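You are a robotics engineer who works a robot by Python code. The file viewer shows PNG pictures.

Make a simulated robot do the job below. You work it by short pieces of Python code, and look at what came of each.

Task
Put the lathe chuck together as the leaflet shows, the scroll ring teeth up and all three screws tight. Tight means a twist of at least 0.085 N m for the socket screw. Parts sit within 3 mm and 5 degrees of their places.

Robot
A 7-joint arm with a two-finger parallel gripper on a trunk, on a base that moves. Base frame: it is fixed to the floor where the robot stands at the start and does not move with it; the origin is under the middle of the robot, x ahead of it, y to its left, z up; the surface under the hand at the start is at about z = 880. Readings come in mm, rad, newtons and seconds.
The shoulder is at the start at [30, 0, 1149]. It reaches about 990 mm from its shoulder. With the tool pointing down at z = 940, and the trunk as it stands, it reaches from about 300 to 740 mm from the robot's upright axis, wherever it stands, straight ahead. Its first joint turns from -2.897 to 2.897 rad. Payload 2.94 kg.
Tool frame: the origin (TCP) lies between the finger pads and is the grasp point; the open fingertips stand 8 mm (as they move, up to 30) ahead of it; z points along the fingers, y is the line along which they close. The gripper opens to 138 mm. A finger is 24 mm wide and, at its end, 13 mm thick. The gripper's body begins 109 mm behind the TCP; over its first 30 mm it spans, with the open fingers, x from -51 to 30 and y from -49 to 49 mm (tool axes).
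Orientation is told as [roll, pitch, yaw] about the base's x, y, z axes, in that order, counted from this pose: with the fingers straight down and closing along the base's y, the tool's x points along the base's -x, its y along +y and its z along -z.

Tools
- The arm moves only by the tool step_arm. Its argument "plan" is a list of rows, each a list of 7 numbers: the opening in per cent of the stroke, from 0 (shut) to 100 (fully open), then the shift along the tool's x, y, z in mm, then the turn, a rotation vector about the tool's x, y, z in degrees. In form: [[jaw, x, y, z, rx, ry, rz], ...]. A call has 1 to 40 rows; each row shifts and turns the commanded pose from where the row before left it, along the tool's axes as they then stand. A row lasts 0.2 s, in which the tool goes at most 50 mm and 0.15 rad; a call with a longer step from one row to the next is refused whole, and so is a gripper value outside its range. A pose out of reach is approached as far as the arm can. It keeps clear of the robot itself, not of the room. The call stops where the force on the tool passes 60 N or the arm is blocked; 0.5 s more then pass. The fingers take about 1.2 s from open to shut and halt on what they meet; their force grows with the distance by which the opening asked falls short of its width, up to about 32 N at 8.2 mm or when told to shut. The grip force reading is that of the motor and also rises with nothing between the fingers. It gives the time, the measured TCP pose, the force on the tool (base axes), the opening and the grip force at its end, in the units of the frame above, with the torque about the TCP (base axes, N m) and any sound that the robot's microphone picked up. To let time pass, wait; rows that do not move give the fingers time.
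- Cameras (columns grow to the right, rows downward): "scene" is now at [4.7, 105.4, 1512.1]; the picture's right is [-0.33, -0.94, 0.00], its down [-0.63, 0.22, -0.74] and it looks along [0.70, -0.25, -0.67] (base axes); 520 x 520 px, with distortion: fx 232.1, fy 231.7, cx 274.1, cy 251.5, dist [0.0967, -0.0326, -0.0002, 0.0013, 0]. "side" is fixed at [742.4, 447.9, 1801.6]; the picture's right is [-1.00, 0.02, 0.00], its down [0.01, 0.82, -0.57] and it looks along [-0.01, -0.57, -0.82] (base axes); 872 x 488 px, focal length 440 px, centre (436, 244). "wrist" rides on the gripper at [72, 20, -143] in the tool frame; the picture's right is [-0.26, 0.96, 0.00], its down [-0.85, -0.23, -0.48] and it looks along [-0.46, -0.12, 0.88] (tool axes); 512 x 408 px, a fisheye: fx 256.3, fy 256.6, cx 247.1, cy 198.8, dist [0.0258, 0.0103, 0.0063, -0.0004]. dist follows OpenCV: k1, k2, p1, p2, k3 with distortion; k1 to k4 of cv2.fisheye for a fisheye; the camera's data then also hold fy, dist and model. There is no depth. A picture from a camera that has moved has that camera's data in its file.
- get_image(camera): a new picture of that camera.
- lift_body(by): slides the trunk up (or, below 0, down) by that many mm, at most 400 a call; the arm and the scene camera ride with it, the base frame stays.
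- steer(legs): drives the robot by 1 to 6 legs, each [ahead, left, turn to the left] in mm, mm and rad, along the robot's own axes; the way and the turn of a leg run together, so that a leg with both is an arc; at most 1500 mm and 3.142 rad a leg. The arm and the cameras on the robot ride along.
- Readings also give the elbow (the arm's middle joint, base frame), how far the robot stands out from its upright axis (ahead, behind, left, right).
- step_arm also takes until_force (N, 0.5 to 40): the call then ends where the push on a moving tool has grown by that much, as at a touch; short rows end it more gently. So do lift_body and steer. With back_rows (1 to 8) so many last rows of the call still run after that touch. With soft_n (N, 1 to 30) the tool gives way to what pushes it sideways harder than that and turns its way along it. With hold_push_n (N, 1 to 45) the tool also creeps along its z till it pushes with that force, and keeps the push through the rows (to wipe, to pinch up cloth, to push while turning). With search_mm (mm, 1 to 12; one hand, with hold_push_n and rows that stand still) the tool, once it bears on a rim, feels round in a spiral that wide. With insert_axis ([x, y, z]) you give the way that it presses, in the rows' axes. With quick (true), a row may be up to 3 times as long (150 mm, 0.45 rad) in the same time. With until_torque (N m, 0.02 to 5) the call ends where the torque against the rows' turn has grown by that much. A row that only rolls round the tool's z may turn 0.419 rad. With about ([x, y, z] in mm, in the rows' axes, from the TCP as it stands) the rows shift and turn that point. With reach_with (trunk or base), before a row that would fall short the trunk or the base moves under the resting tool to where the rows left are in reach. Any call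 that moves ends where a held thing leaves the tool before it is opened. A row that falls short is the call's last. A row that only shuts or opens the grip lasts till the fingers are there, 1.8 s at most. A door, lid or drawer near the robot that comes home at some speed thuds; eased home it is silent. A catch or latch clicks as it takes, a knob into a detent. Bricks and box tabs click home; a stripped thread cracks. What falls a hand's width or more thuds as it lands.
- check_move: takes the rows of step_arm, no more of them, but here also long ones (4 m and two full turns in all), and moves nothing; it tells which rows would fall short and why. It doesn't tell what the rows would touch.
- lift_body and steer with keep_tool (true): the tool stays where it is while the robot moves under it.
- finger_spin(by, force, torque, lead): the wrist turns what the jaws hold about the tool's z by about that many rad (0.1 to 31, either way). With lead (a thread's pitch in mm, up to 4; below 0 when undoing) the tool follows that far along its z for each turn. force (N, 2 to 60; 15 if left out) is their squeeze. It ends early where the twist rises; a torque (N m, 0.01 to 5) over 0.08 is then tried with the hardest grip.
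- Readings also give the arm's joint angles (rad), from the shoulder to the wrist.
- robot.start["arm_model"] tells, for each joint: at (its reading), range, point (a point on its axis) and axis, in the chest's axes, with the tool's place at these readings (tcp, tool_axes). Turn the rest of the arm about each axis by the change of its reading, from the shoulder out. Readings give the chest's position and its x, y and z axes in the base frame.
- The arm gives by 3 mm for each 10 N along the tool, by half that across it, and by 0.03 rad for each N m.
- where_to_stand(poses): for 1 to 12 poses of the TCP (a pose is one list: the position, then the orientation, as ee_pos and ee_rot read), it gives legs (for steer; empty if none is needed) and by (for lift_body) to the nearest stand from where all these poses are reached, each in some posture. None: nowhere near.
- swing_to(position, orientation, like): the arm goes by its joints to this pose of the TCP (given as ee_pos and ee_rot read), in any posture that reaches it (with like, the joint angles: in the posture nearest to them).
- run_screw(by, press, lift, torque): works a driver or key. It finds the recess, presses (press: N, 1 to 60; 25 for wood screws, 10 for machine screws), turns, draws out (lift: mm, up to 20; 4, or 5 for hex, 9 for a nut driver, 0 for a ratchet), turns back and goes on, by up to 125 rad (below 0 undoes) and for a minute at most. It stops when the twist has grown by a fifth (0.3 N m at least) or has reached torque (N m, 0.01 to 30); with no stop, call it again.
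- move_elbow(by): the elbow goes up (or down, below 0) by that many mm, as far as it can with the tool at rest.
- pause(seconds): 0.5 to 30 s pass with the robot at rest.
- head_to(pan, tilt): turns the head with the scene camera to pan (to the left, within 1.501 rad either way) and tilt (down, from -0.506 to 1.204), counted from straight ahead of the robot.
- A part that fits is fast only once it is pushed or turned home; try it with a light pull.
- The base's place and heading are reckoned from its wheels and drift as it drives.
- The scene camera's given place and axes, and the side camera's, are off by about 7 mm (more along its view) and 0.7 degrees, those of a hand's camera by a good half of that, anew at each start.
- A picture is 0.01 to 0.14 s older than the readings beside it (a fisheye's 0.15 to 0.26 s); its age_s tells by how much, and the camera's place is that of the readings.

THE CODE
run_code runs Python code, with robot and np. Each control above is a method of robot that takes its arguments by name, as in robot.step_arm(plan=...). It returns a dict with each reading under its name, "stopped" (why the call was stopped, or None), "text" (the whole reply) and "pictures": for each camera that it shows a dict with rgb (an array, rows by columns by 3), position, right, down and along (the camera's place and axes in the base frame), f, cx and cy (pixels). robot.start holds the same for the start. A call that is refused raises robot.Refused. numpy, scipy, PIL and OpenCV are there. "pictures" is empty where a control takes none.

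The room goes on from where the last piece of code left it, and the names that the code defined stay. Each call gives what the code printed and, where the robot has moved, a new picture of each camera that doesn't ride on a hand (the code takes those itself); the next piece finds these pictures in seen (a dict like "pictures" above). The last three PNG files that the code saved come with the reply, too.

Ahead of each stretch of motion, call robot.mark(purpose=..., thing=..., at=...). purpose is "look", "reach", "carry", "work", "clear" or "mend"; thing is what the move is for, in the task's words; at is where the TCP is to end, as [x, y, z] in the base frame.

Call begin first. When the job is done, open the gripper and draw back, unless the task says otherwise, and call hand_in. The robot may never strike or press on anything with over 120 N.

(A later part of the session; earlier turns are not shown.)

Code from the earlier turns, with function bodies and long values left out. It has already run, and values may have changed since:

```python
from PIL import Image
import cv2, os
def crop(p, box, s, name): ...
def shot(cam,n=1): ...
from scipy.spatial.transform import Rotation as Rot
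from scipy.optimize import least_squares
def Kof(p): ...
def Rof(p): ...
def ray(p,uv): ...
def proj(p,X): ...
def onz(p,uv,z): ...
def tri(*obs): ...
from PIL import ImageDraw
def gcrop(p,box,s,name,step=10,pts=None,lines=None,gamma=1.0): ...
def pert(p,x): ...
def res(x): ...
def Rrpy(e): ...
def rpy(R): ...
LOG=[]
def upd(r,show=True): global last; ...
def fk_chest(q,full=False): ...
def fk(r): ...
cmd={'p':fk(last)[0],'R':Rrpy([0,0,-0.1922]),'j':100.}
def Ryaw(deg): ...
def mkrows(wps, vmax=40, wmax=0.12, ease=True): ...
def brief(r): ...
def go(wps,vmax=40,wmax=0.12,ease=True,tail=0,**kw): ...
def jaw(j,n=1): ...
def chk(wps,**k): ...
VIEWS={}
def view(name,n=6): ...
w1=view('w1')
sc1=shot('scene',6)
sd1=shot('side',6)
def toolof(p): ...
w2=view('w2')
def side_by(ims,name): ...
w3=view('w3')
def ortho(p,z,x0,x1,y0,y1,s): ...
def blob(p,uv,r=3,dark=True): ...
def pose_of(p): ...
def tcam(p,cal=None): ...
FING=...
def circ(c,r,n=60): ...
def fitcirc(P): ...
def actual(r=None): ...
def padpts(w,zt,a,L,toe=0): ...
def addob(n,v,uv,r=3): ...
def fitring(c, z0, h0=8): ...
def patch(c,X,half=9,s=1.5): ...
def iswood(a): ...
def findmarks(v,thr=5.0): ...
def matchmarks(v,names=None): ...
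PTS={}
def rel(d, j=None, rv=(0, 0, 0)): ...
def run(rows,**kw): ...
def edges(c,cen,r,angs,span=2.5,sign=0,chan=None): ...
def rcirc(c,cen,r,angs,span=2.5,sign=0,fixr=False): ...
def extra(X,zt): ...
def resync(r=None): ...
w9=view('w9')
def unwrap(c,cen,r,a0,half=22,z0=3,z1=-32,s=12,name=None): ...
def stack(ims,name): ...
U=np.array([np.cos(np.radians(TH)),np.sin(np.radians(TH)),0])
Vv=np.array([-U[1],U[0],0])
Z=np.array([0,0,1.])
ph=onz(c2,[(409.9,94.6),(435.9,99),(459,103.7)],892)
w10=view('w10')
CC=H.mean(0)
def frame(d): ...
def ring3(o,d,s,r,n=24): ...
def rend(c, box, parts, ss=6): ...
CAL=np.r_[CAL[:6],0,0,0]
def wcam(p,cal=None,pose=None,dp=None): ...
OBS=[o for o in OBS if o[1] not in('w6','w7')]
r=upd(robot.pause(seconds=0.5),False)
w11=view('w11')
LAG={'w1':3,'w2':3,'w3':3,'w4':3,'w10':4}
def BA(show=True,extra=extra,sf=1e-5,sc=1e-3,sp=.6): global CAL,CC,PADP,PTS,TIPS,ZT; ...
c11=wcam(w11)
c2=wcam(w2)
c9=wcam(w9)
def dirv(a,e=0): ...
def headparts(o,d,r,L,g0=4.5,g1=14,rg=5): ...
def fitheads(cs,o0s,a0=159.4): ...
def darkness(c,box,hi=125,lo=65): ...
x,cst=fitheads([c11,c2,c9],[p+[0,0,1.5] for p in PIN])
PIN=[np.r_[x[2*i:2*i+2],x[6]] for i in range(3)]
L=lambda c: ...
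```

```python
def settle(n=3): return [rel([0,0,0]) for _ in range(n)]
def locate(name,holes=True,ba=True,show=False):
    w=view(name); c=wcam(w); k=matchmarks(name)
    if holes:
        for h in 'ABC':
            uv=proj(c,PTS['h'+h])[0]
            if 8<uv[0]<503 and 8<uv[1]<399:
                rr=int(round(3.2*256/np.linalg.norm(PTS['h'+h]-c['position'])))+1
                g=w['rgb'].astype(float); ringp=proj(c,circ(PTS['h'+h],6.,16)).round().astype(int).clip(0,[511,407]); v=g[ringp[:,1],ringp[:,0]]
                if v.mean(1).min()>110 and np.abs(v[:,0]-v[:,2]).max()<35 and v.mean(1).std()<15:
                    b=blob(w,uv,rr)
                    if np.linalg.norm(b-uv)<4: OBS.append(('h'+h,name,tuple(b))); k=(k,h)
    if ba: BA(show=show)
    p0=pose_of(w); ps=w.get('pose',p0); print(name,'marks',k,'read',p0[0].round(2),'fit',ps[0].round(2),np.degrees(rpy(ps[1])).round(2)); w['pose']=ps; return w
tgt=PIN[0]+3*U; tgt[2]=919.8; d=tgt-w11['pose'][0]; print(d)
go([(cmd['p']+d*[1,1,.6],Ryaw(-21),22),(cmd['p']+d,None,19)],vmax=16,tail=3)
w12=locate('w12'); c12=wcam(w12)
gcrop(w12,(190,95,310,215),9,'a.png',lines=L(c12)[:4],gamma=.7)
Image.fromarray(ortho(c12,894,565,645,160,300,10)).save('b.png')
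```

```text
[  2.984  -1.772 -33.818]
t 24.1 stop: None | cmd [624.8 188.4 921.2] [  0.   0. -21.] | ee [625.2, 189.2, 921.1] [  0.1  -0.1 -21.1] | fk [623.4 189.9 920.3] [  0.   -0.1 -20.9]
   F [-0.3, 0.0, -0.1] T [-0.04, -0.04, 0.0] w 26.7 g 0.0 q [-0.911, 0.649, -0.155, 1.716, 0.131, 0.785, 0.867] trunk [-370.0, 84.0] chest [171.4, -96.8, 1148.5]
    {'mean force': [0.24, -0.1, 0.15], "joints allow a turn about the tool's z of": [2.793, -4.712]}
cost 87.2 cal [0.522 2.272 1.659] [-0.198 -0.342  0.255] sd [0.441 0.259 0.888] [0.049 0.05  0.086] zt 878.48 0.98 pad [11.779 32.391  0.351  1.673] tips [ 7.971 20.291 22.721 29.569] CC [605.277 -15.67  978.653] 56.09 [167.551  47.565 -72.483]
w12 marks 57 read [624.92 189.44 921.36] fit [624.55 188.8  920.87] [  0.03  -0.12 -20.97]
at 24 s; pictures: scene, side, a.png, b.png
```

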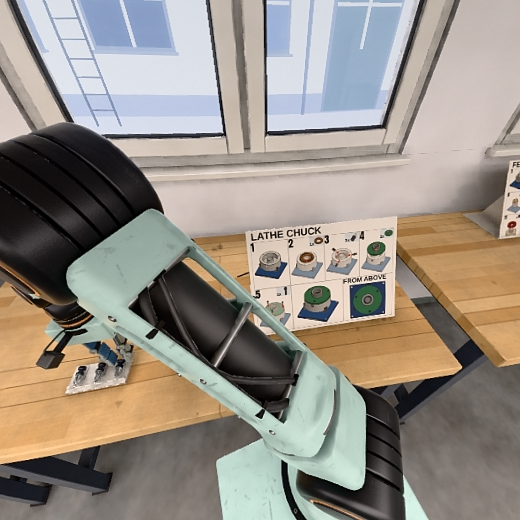

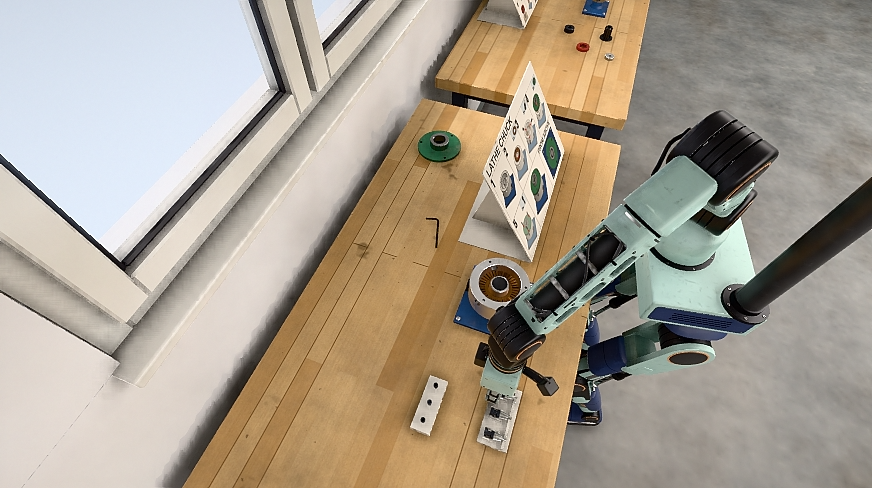

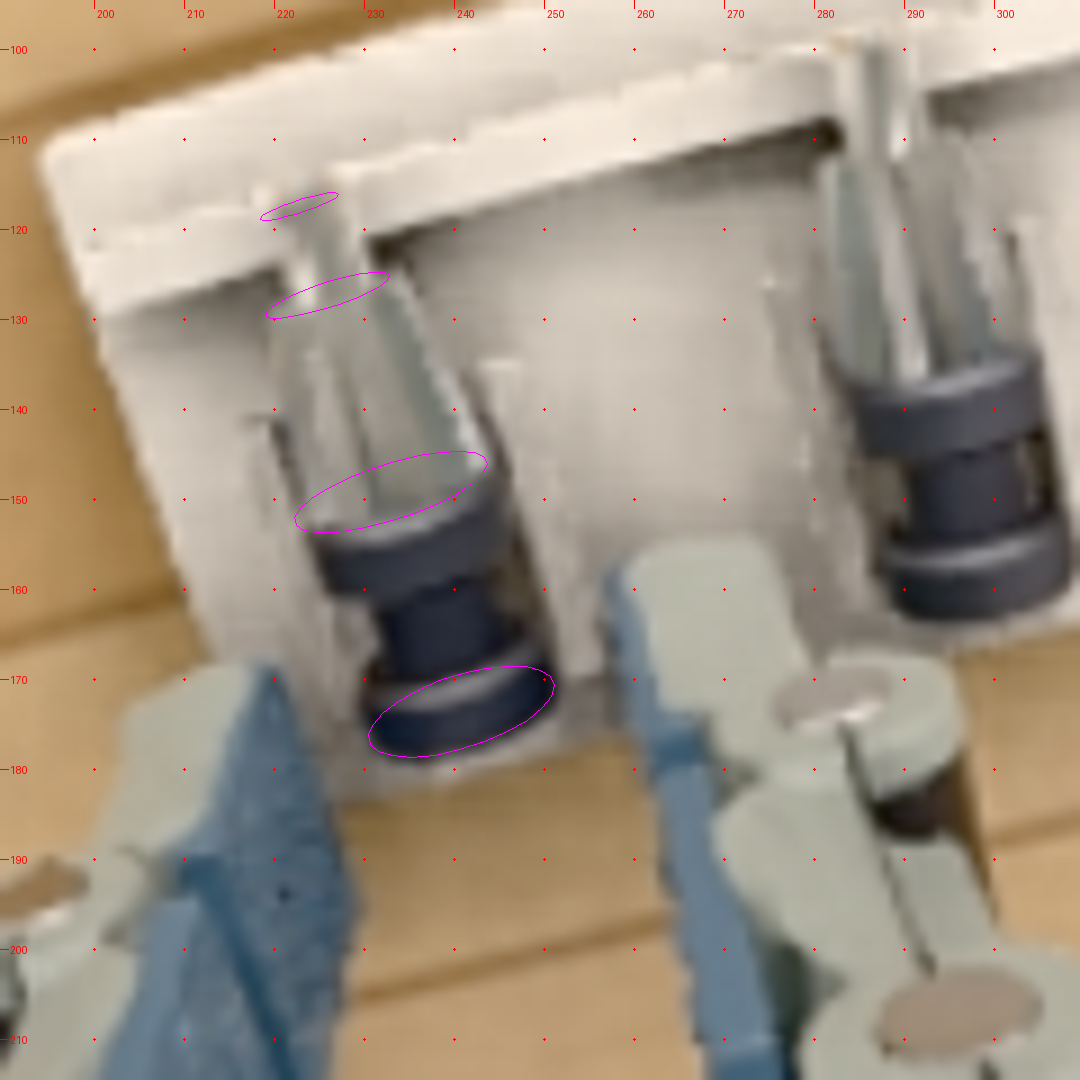

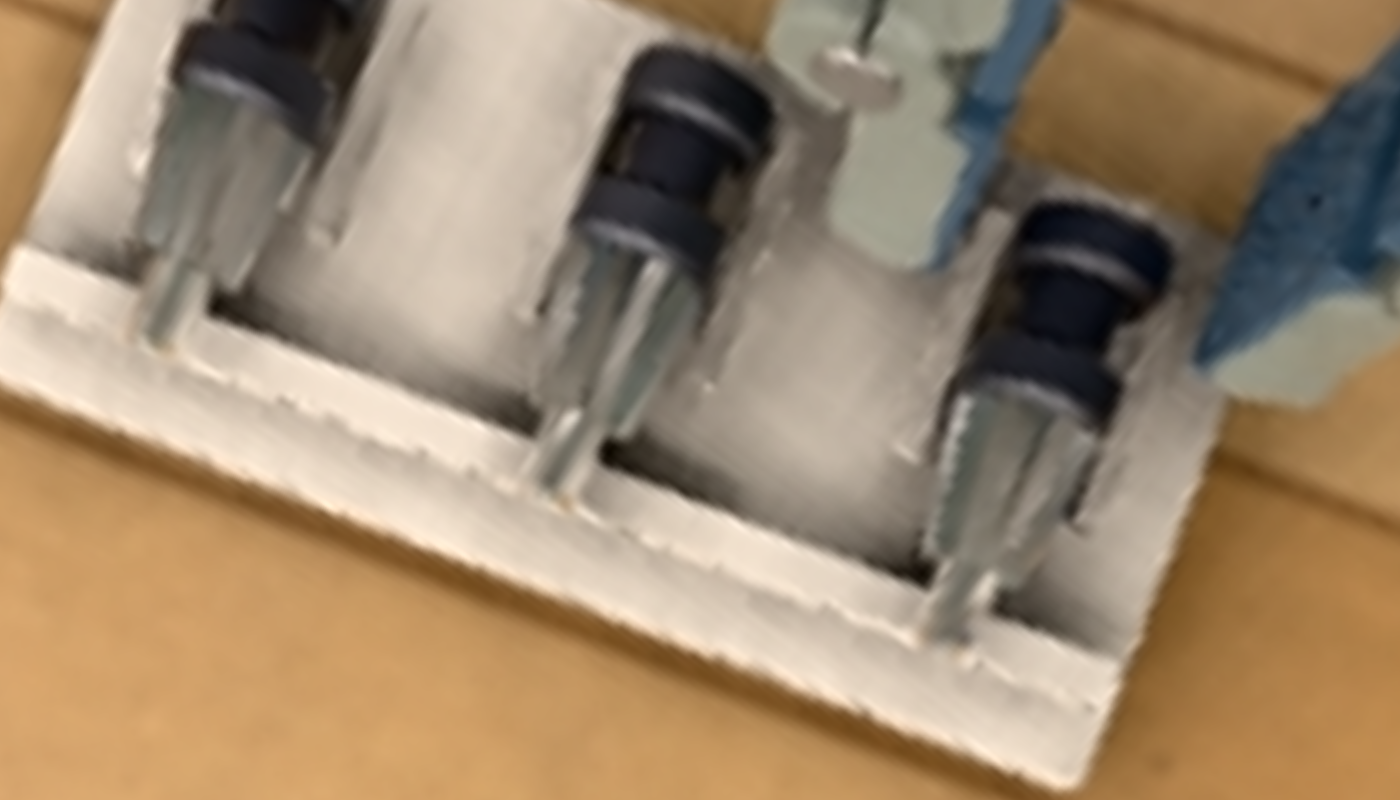

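```python
r=run([rel([-0.9,0.2,-1.2],15),rel([0,0,0],0)]+settle(2))
w13=locate('w13'); c13=wcam(w13)
gcrop(w13,(190,95,310,215),9,'a.png',lines=L(c13)[:4],gamma=.7)
```

```text
t 25.2 stop: None | cmd [623.9 188.6 920. ] [  0.   0. -21.] | ee [626.2, 189.4, 920.4] [  0.1  -0.1 -21.1] | fk [623.2 189.7 919.2] [ -0.   -0.1 -20.9]
   F [0.0, 1.3, 2.8] T [-0.32, 0.02, -0.01] w 22.3 g 31.6 q [-0.911, 0.651, -0.155, 1.716, 0.131, 0.784, 0.867] trunk [-370.0, 84.0] chest [171.3, -96.8, 1148.5]
    {'mean force': [0.49, 0.65, 2.33], "joints allow a turn about the tool's z of": [2.793, -4.712]}
cost 105.8 cal [0.526 2.196 1.687] [-0.223 -0.35   0.257] sd [0.437 0.251 0.886] [0.046 0.047 0.084] zt 878.32 0.94 pad [11.777 32.387  0.328  1.666] tips [ 7.97  20.283 22.711 29.553] CC [605.417 -15.658 978.531] 56.13 [167.546  47.556 -72.49 ]
w13 marks 59 read [625.2  189.63 919.84] fit [624.86 189.17 919.76] [  0.05  -0.12 -20.96]
at 25 s; pictures: scene, side, a.png
```

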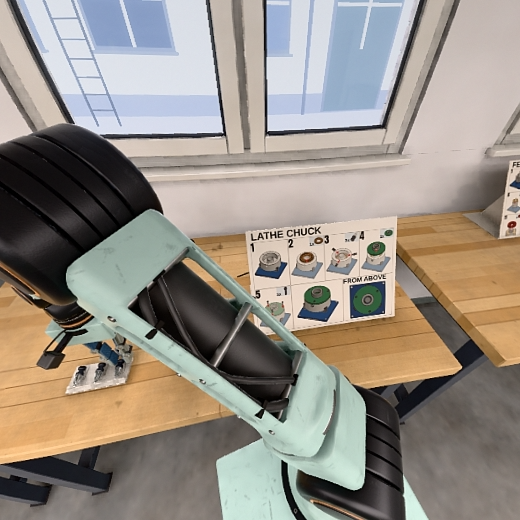

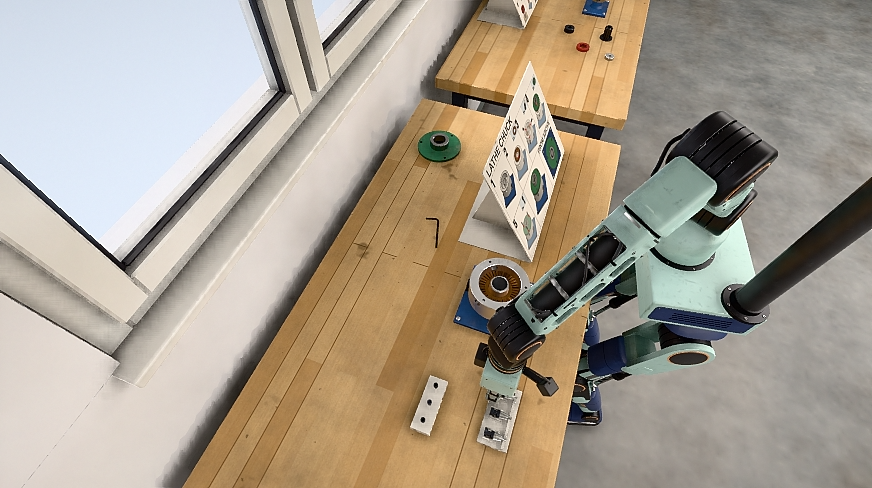

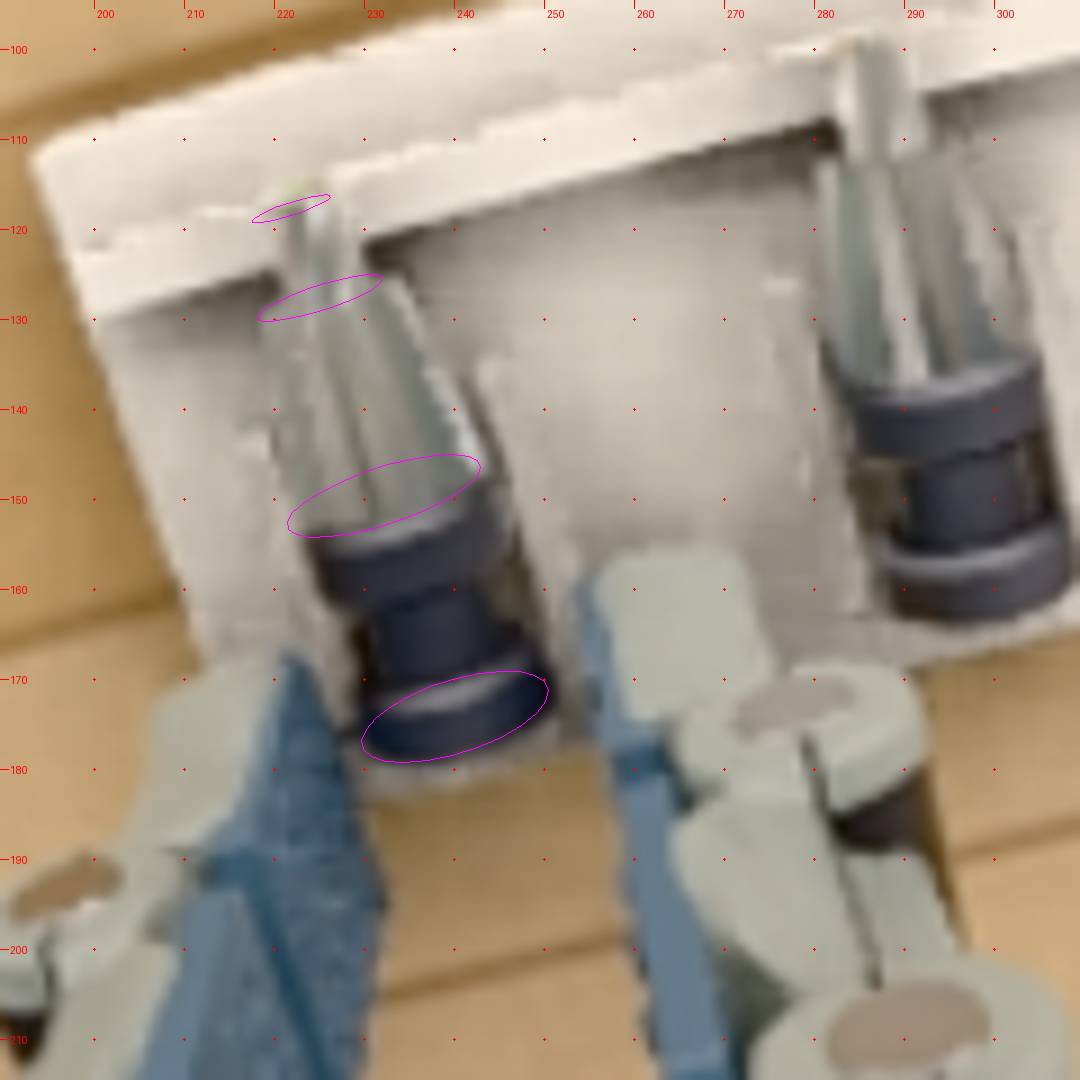

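```python
c9=wcam(w9); c2=wcam(w2); c12=wcam(w12); c11=wcam(w11)
print(tri((c9,(443.7,129.6)),(c12,(275,126))),tri((c2,(430.3,84.5)),(c12,(275,126))),tri((c9,(419.5,118.5)),(c12,(218,141))),tri((c9,(463.3,139.7)),(c11,(321,111))))
def orthoUV(c,o,z,u0,u1,v0,v1,s):
    A,B=np.meshgrid(np.arange(u0,u1,1/s),np.arange(v0,v1,1/s),indexing='ij'); P=np.r_[o[:2],z]+np.outer(A.ravel(),U)+np.outer(B.ravel(),Vv)
    uv=proj(c,P).reshape(*A.shape,2).astype(np.float32); im=Image.fromarray(cv2.remap(c['rgb'],uv[...,0],uv[...,1],cv2.INTER_CUBIC)); d=ImageDraw.Draw(im)
    for k in range(3):
        for v in (-11.15,0,11.15):
            x=(v+42*k-v0)*s
            for u in range(-45,6,5): y=(u-u0)*s; d.ellipse([x-1,y-1,x+1,y+1],fill=(255,0,0))
    return im
stack([orthoUV(c,PIN[0],890.5,-50,8,-22,106,9) for c in (c9,c2,c11)],'a.png')
```

```text
(array([607.496, 229.243, 889.686]), [0.12, 0.12]) (array([607.569, 229.254, 890.232]), [0.09, 0.09]) (array([593.386, 190.775, 887.462]), [0.16, 0.16]) (array([622.47 , 269.042, 888.22 ]), [0.29, 0.29])
at 25 s; pictures: a.png
```

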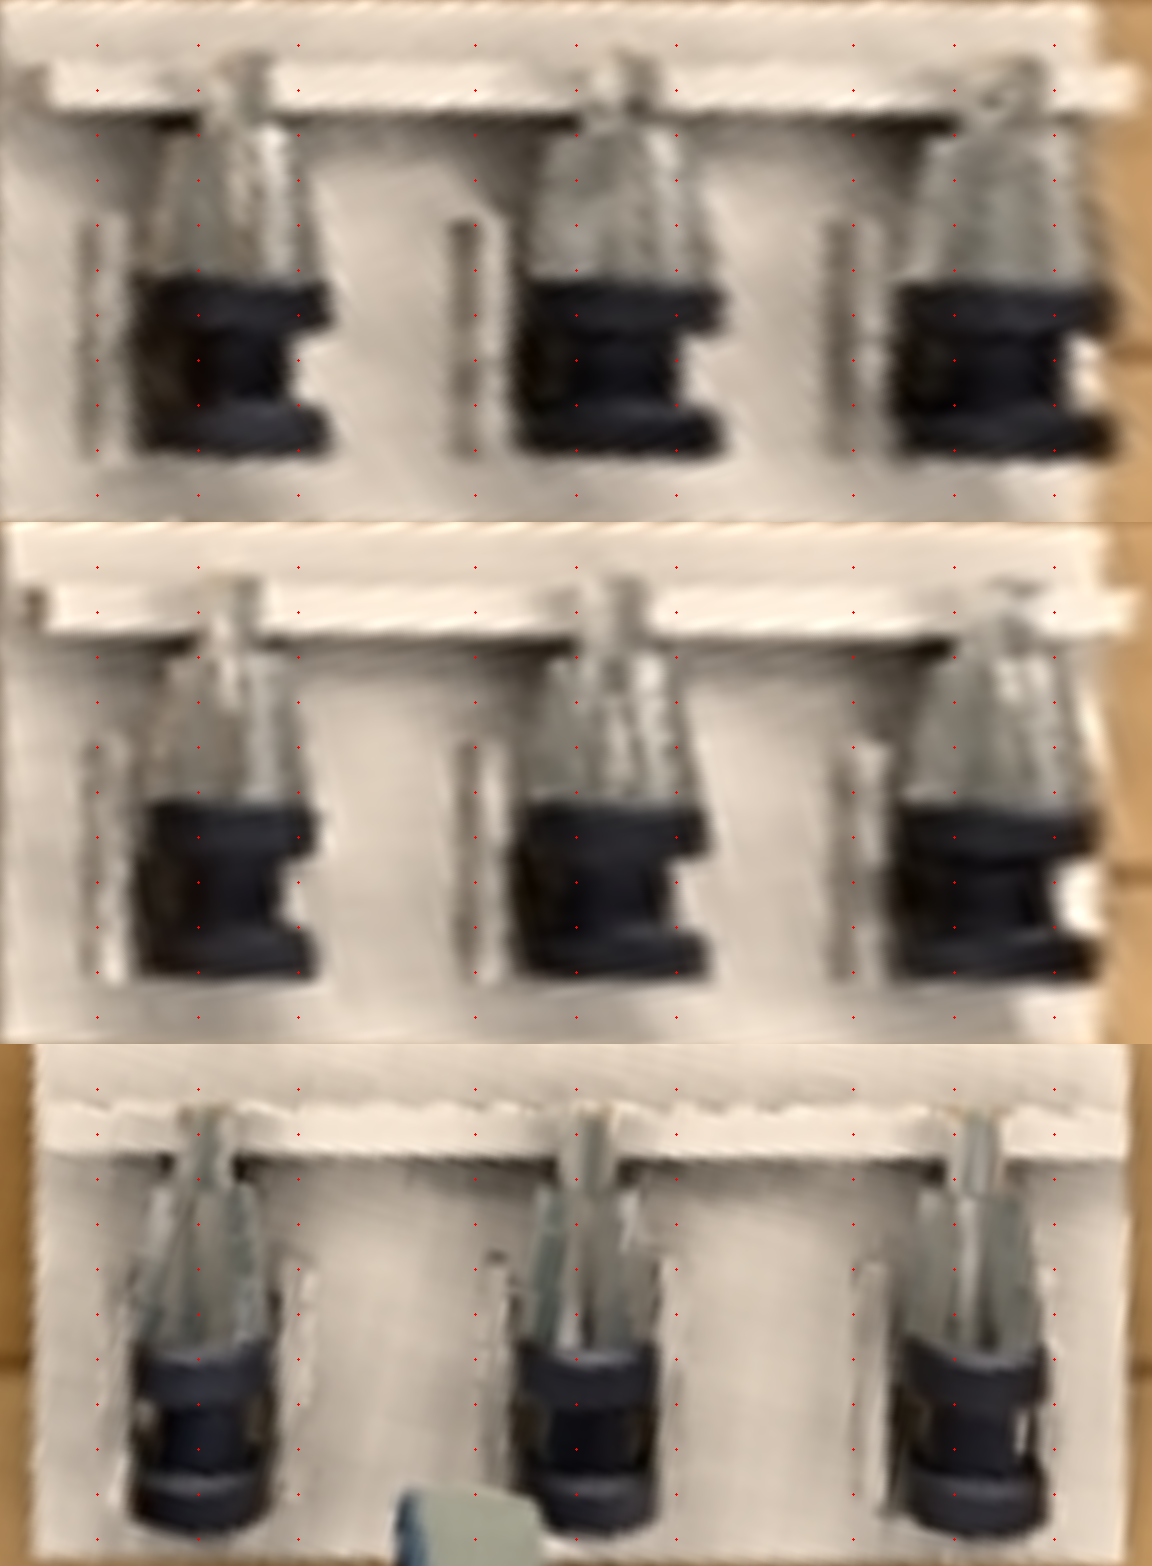

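```python
robot.mark(purpose='mend',thing='first pinion',at=[624,189.3,921.7])
r=run([rel([0,0,0],19),rel([-0.8,0.3,2.1]),rel([0,0,0]),rel([0,0,0],0)]+settle(2))
w14=locate('w14'); c14=wcam(w14)
PIN=[PIN[0]+.5*U+(.5+42*k)*Vv for k in range(3)]
for p in PIN: p[2]=894.6
def pinlines(c,o,d): return [proj(c,ring3(o,d,s,r)) for s,r in((0,7.7),(4.7,7.7),(19.3,7.7),(35.8,5),(43.3,3))]
gcrop(w14,(190,95,310,215),9,'a.png',lines=pinlines(c14,PIN[0],-U)+pinlines(c14,PIN[1],-U),gamma=.7)
```

```text
t 27.3 stop: None | cmd [623.1 188.9 922.1] [  0.   0. -21.] | ee [624.0, 188.4, 921.8] [  0.1  -0.2 -21.1] | fk [621.7 189.5 920.4] [ -0.   -0.1 -21. ]
   F [-0.1, 0.3, 0.1] T [0.01, -0.01, -0.01] w 16.3 g 31.8 q [-0.913, 0.646, -0.155, 1.721, 0.129, 0.784, 0.871] trunk [-370.0, 84.0] chest [171.4, -96.8, 1148.5]
    {'mean force': [0.03, 0.2, 0.27], "joints allow a turn about the tool's z of": [2.793, -4.712]}
cost 119.6 cal [0.544 2.198 1.657] [-0.227 -0.351  0.263] sd [0.435 0.246 0.886] [0.043 0.044 0.083] zt 878.32 0.92 pad [11.78  32.391  0.347  1.67 ] tips [ 7.971 20.29  22.72  29.573] CC [605.411 -15.706 978.497] 56.11 [167.534  47.546 -72.5  ]
w14 marks 59 read [623.41 188.83 920.76] fit [623.14 189.38 921.27] [  0.04  -0.13 -20.97]
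at 27 s; pictures: scene, side, a.png
```

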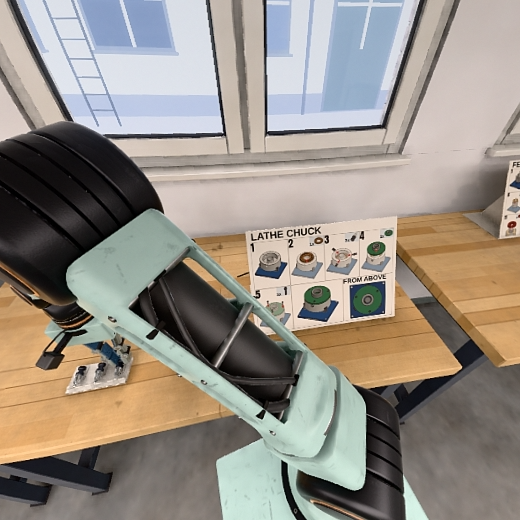

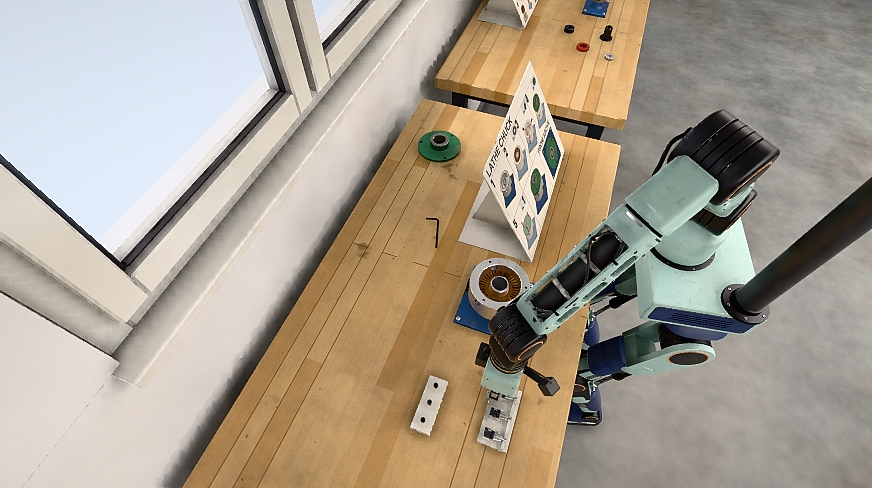

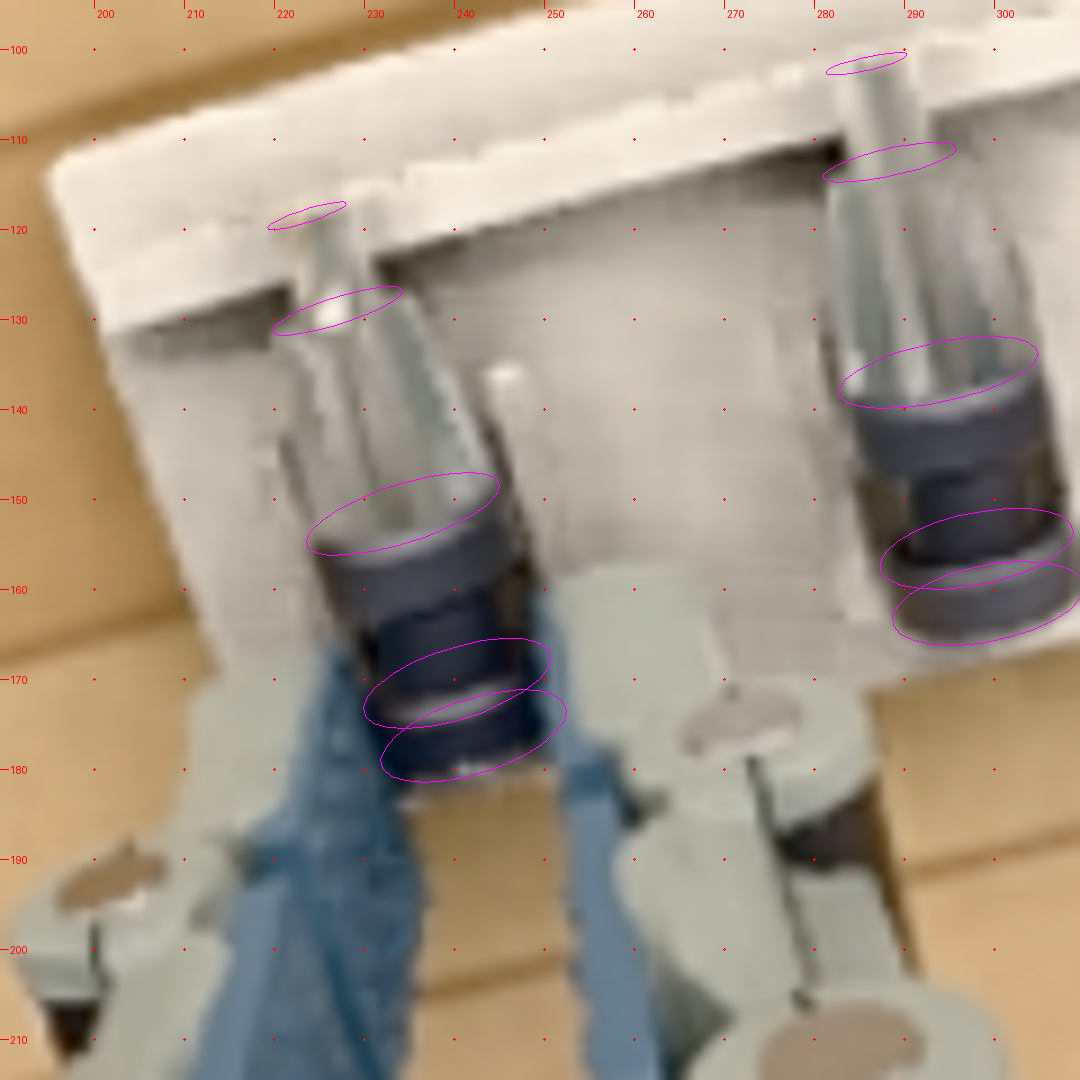

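```python
def intool(w,P): t,R=w['pose']; return R.T@(np.array(P)-t)
po=intool(w14,np.r_[PIN[0][:2],ZT+16]); pd=w14['pose'][1].T@(-U); print(po,pd)
aB=39.4; nB=dirv(aB); ZB=CC[2]-12.7
tg=np.r_[CC[:2],ZB]+nB*113.3-Ryaw(aB)@po; print(tg)
robot.mark(purpose='carry',thing='first pinion',at=[float(v) for v in tg-nB*37])
go([(cmd['p']+[0,0,16],None,None),([660,150,975],Ryaw(5),None),(tg+nB*10+[-4,12,0.5],Ryaw(aB-3),None),(tg+[0,0,.5],Ryaw(aB),None)],vmax=30,tail=3)
w15=locate('w15'); c15=wcam(w15); t15=tcam(w15)
gcrop(w15,(0,0,512,408),2.5,'a.png',step=50)
gcrop(w15,(170,75,290,195),9,'b.png',lines=pinlines(t15,po,pd),gamma=.8)
```

```text
[ 2.17   0.162 26.945] [ 1.    -0.006 -0.002]
[694.741  57.461 992.741]
t 30.6 stop: None | cmd [694.7  57.5 993.2] [ 0.   0.  39.4] | ee [693.6, 57.3, 993.6] [ 0.1  0.1 39.6] | fk [692.6  58.7 992.2] [ 0.2 -0.  39.7]
   F [-0.7, 0.2, 0.0] T [-0.04, -0.02, 0.01] w 16.3 g 32.3 q [-0.482, 0.541, 0.031, 1.651, -0.016, 0.951, -0.367] trunk [-370.0, 84.0] chest [171.4, -96.8, 1148.2]
    {'mean force': [0.02, -0.15, -0.22], "joints allow a turn about the tool's z of": [4.189, -3.316]}
cost 166.8 cal [0.754 2.27  1.554] [-0.216 -0.392  0.268] sd [0.403 0.236 0.847] [0.038 0.038 0.082] zt 878.46 0.85 pad [11.8   32.368  0.451  1.718] tips [ 7.972 20.323 22.759 29.643] CC [605.534 -15.519 978.675] 56.08 [167.631  47.657 -72.36 ]
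w15 marks ((78, 'B'), 'C') read [694.49  57.42 992.33] fit [694.29  57.05 992.72] [ 0.15 -0.01 39.2 ]
at 31 s; pictures: scene, side, a.png, b.png
```

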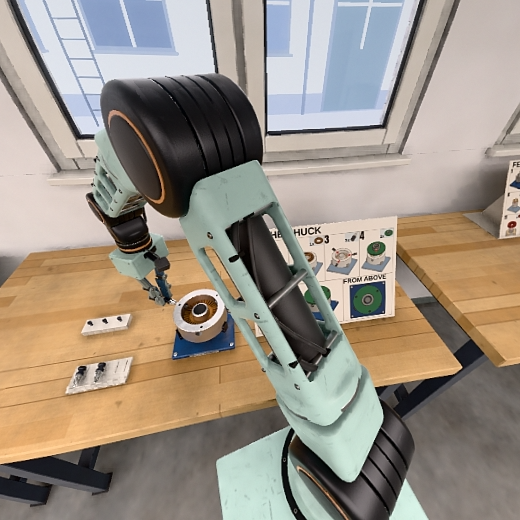

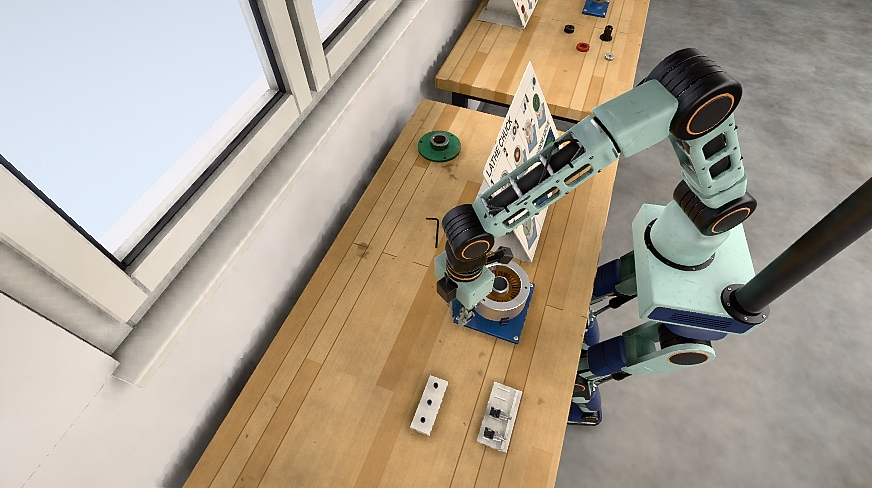

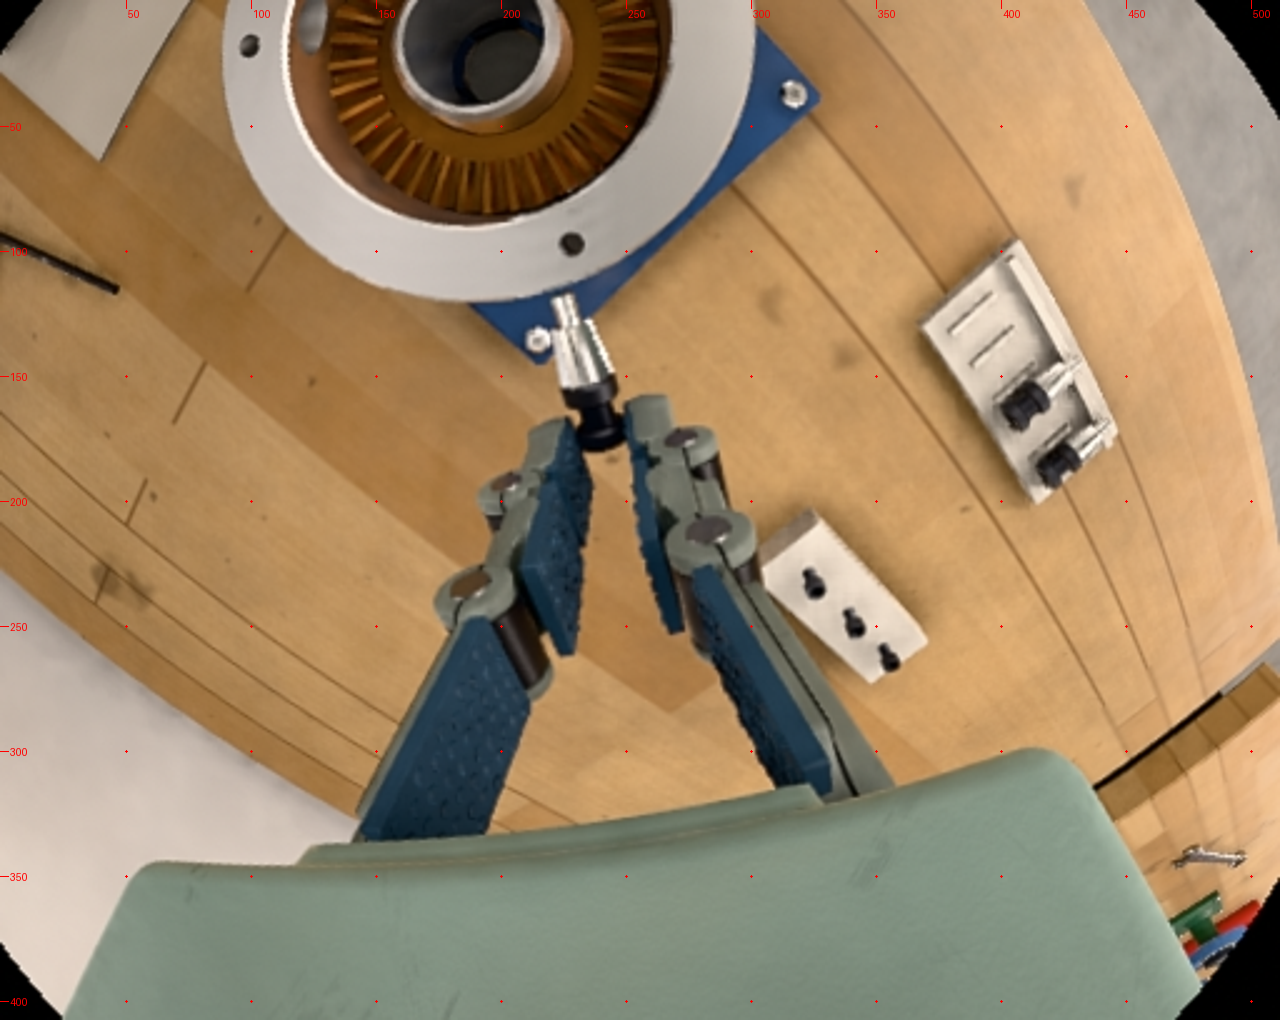

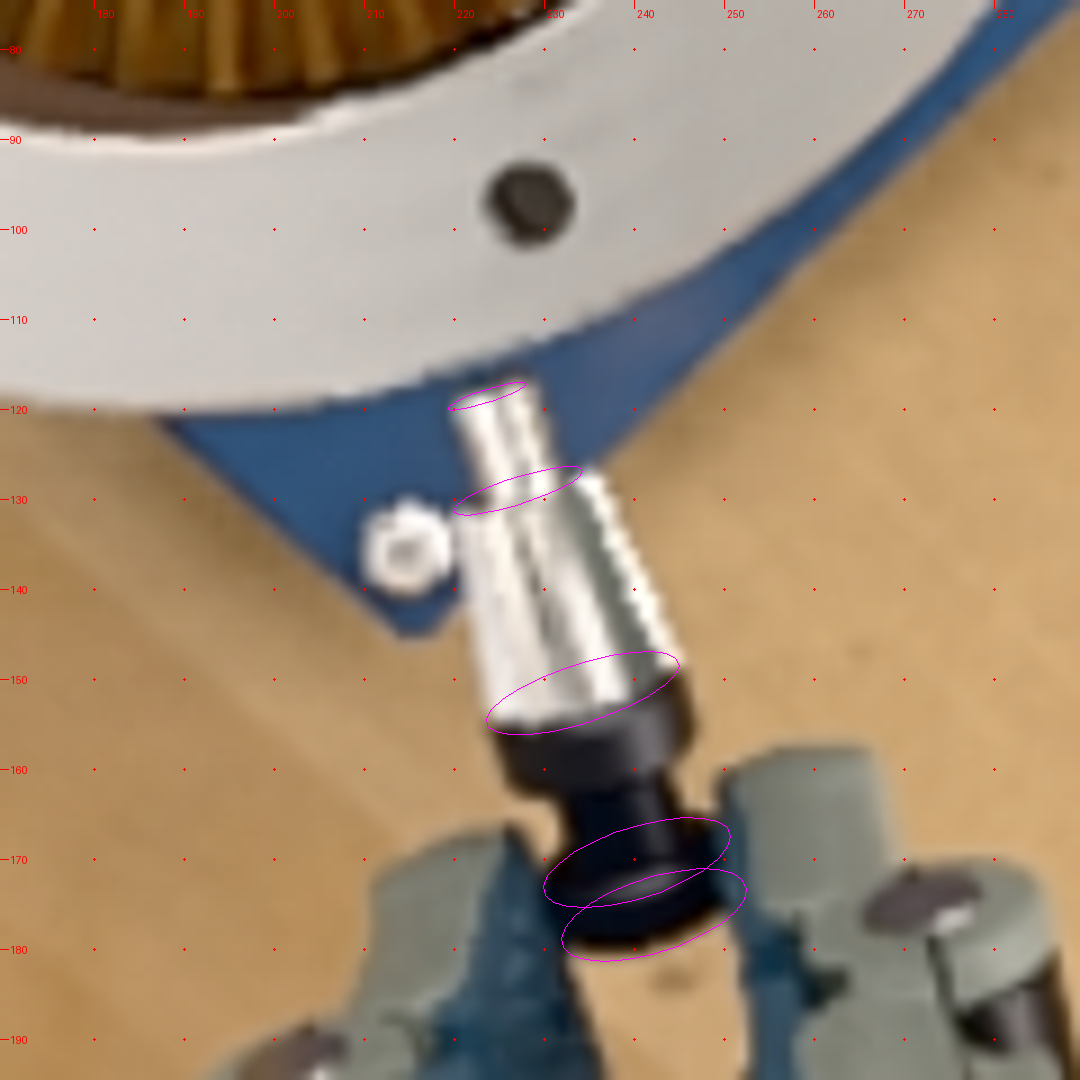

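```python
c2=wcam(w2); c9=wcam(w9); c11=wcam(w11); c3=wcam(w3)
bNL=tri((c2,blob(w2,(310,83),6,False)),(c11,blob(w11,(114,190),6,False)),(c15,blob(w15,(316.5,37),6,False)))[0]; bNR=onz(c2,blob(w2,(178,83),6,False),bNL[2]); bFL=onz(c15,(214.8,135.3),bNL[2]); bFR=bNR+bFL-bNL
print(bNL,bNR,bFL,(bNR+bFL)/2,np.degrees(np.arctan2(*(bNL-bNR)[[1,0]])),np.degrees(np.arctan2(*(bFL-bNL)[[1,0]])))
def calfix(p,P,uv):
    s=least_squares(lambda x:np.r_[((proj(pert(p,x),P)-uv)/.3).ravel(),x[:3]/7,x[3:]/.012],np.zeros(6),x_scale=[1,1,1,.002,.002,.002]); print(np.abs(s.fun[:-6]*.3).max().round(2),s.x); return s.x
Hh=[PTS['h'+k] for k in 'ABC']
SDX=calfix(sd1,np.array(Hh+[bNL,bFL]),np.array([blob(sd1,u,2) for u in [(525.4,287.1),(483.2,299.4),(489.5,261.3)]]+[blob(sd1,u,3,False) for u in [(515.5,337.4),(457.7,317.7)]]))
SCX=calfix(sc1,np.array(Hh+[bNL,bNR,bFR]),np.array([blob(sc1,u,2) for u in [(201,326),(179.3,304),(216.4,294.6)]]+[blob(sc1,u,3,False) for u in [(175.3,353),(231,343.5),(229.8,302.3)]]))
def fixed():
    a=pert(sd1,SDX); a['rgb']=shot('side',6)['rgb']; b=pert(sc1,SCX); b['rgb']=shot('scene',6)['rgb']; return a,b
def around(c,X,h=25,s=14,**k):
    u=proj(c,X)[0].round().astype(int); return gcrop(c,(u[0]-h,u[1]-h,u[0]+h,u[1]+h),s,None,step=0,**k)
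def bore_report(w,po,pd,a):
    t,R=w['pose']; o=t+R@po; d=R@pd; n=dirv(a); l=np.cross(Z,n); c0=np.r_[CC[:2],CC[2]-12.7]
    for nm,s in (('rear',0),('collar',19.3),('tip',43.3)): e=o+s*d-c0; print(nm,'r %.2f lat %.2f z %.2f'%(e@n,e@l,e[2]))
    return o,d
o,d=bore_report(w15,po,pd,39.4); a,b=fixed()
side_by([around(a,o+20*d,lines=pinlines(a,o,d)),around(b,o+20*d,lines=pinlines(b,o,d))],'a.png')
print('outer',rcirc(c15,CC-[0,0,.7],64.7,np.r_[-70:110:3]),'pocket',rcirc(c15,CC-[0,0,1],45.7,np.r_[-70:110:3]))
unwrap(c15,CC,45.4,-80.6).save('b.png')
```

```text
[567.053  75.272 890.933] [516.039 -57.63  890.933] [693.47   26.677 890.933] [604.754 -15.476 890.933] 69.00108517862046 -21.02693494143914
0.27 [4.159 6.945 4.694 0.005 0.    0.008]
0.19 [ 0.909 -4.742 -0.969 -0.003  0.01  -0.008]
rear r 112.48 lat -0.02 z -0.20
collar r 93.18 lat -0.07 z -0.16
tip r 69.18 lat -0.15 z -0.11
outer (array([605.415, -15.368, 977.975]), 64.82, 0.07, 60) pocket (array([605.559, -15.617, 977.675]), 45.86, 0.06, 60)
at 31 s; pictures: a.png, b.png
```

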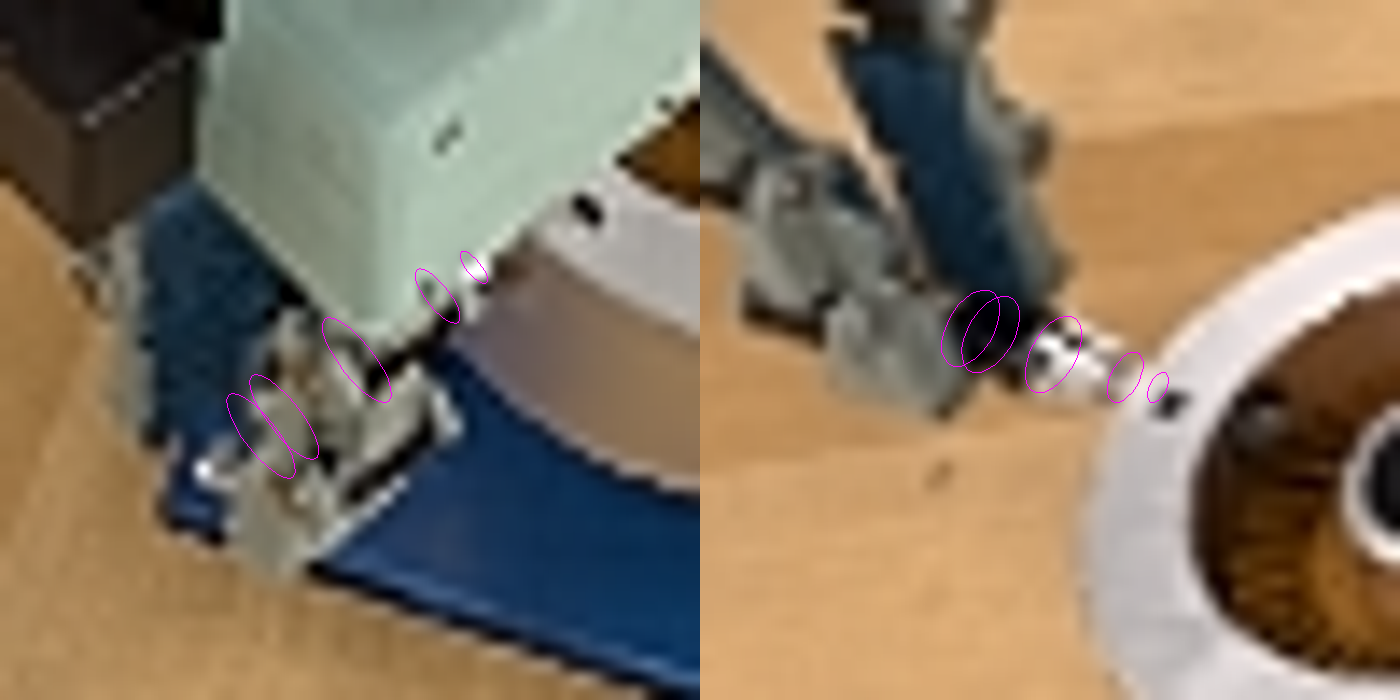

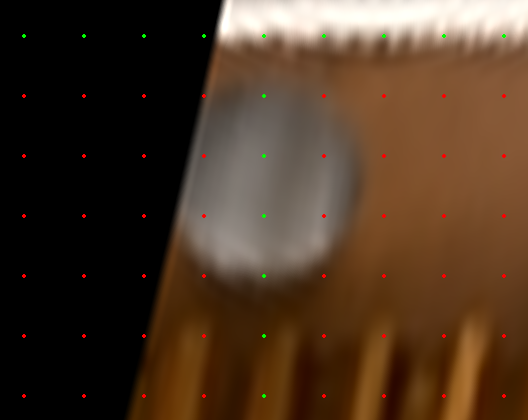

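```python
def guarded(rows_d,f,**kw):
    p0=cmd['p'].copy(); a0=actual()[0]; rows=[rel(d) for d in rows_d]
    r=upd(robot.step_arm(plan=rows,until_force=f,**kw),False)
    if r['stopped']:
        n=np.array(rows_d[len(rows_d)//2],float); n/=np.linalg.norm(n); a1=actual()[0]; tot=cmd['p']-p0
        cmd['p']=p0+tot-(tot@n)*n+((a1-a0)@n)*n
    LOG[-1]['cmd']=dict(cmd); brief(r); return r
def rest(): 
    r=upd(robot.pause(seconds=0.5),False); print('mean F',r['mean force'],'T',r['wrist_torque'],'w',r['width']); return r
aB=39.1; nB=dirv(aB); lB=np.cross(Z,nB)
r=guarded([-4*nB-0.4*lB+0.3*Z]+[-4*nB]*4+[-2*nB]*8+[-1*nB],5); rest()
w16=locate('w16'); o,d=bore_report(w16,po,pd,aB)
gcrop(w16,(160,60,300,200),8,'b.png',lines=pinlines(tcam(w16),po,pd),gamma=.8)
```

```text
t 33.7 stop: None | cmd [666.3  33.8 993.5] [ 0.   0.  39.4] | ee [667.6, 35.0, 992.6] [ 0.2 -0.1 39.6] | fk [665.7  34.8 992.1] [ 0.2 -0.1 39.6]
   F [0.5, -0.5, -2.7] T [0.06, -0.05, -0.02] w 16.3 g 31.5 q [-0.45, 0.463, 0.031, 1.782, -0.012, 0.897, -0.398] trunk [-370.0, 84.0] chest [171.7, -96.6, 1148.2]
    {"joints allow a turn about the tool's z of": [4.189, -3.491]}
mean F [0.82, 1.72, -3.16] T [0.07, -0.05, -0.01] w 16.3
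cost 185.1 cal [0.803 2.266 1.5  ] [-0.223 -0.398  0.276] sd [0.388 0.23  0.831] [0.035 0.034 0.081] zt 878.49 0.82 pad [11.806 32.372  0.487  1.728] tips [ 7.973 20.335 22.774 29.675] CC [605.334 -15.388 978.701] 56.05 [167.628  47.641 -72.391]
w16 marks ((79, 'B'), 'C') read [666.62  34.53 991.84] fit [666.97  34.28 992.47] [ 0.16 -0.12 39.64]
rear r 77.04 lat -0.11 z -0.48
collar r 57.74 lat -0.42 z -0.48
tip r 33.75 lat -0.80 z -0.47
at 34 s; pictures: scene, side, b.png
```

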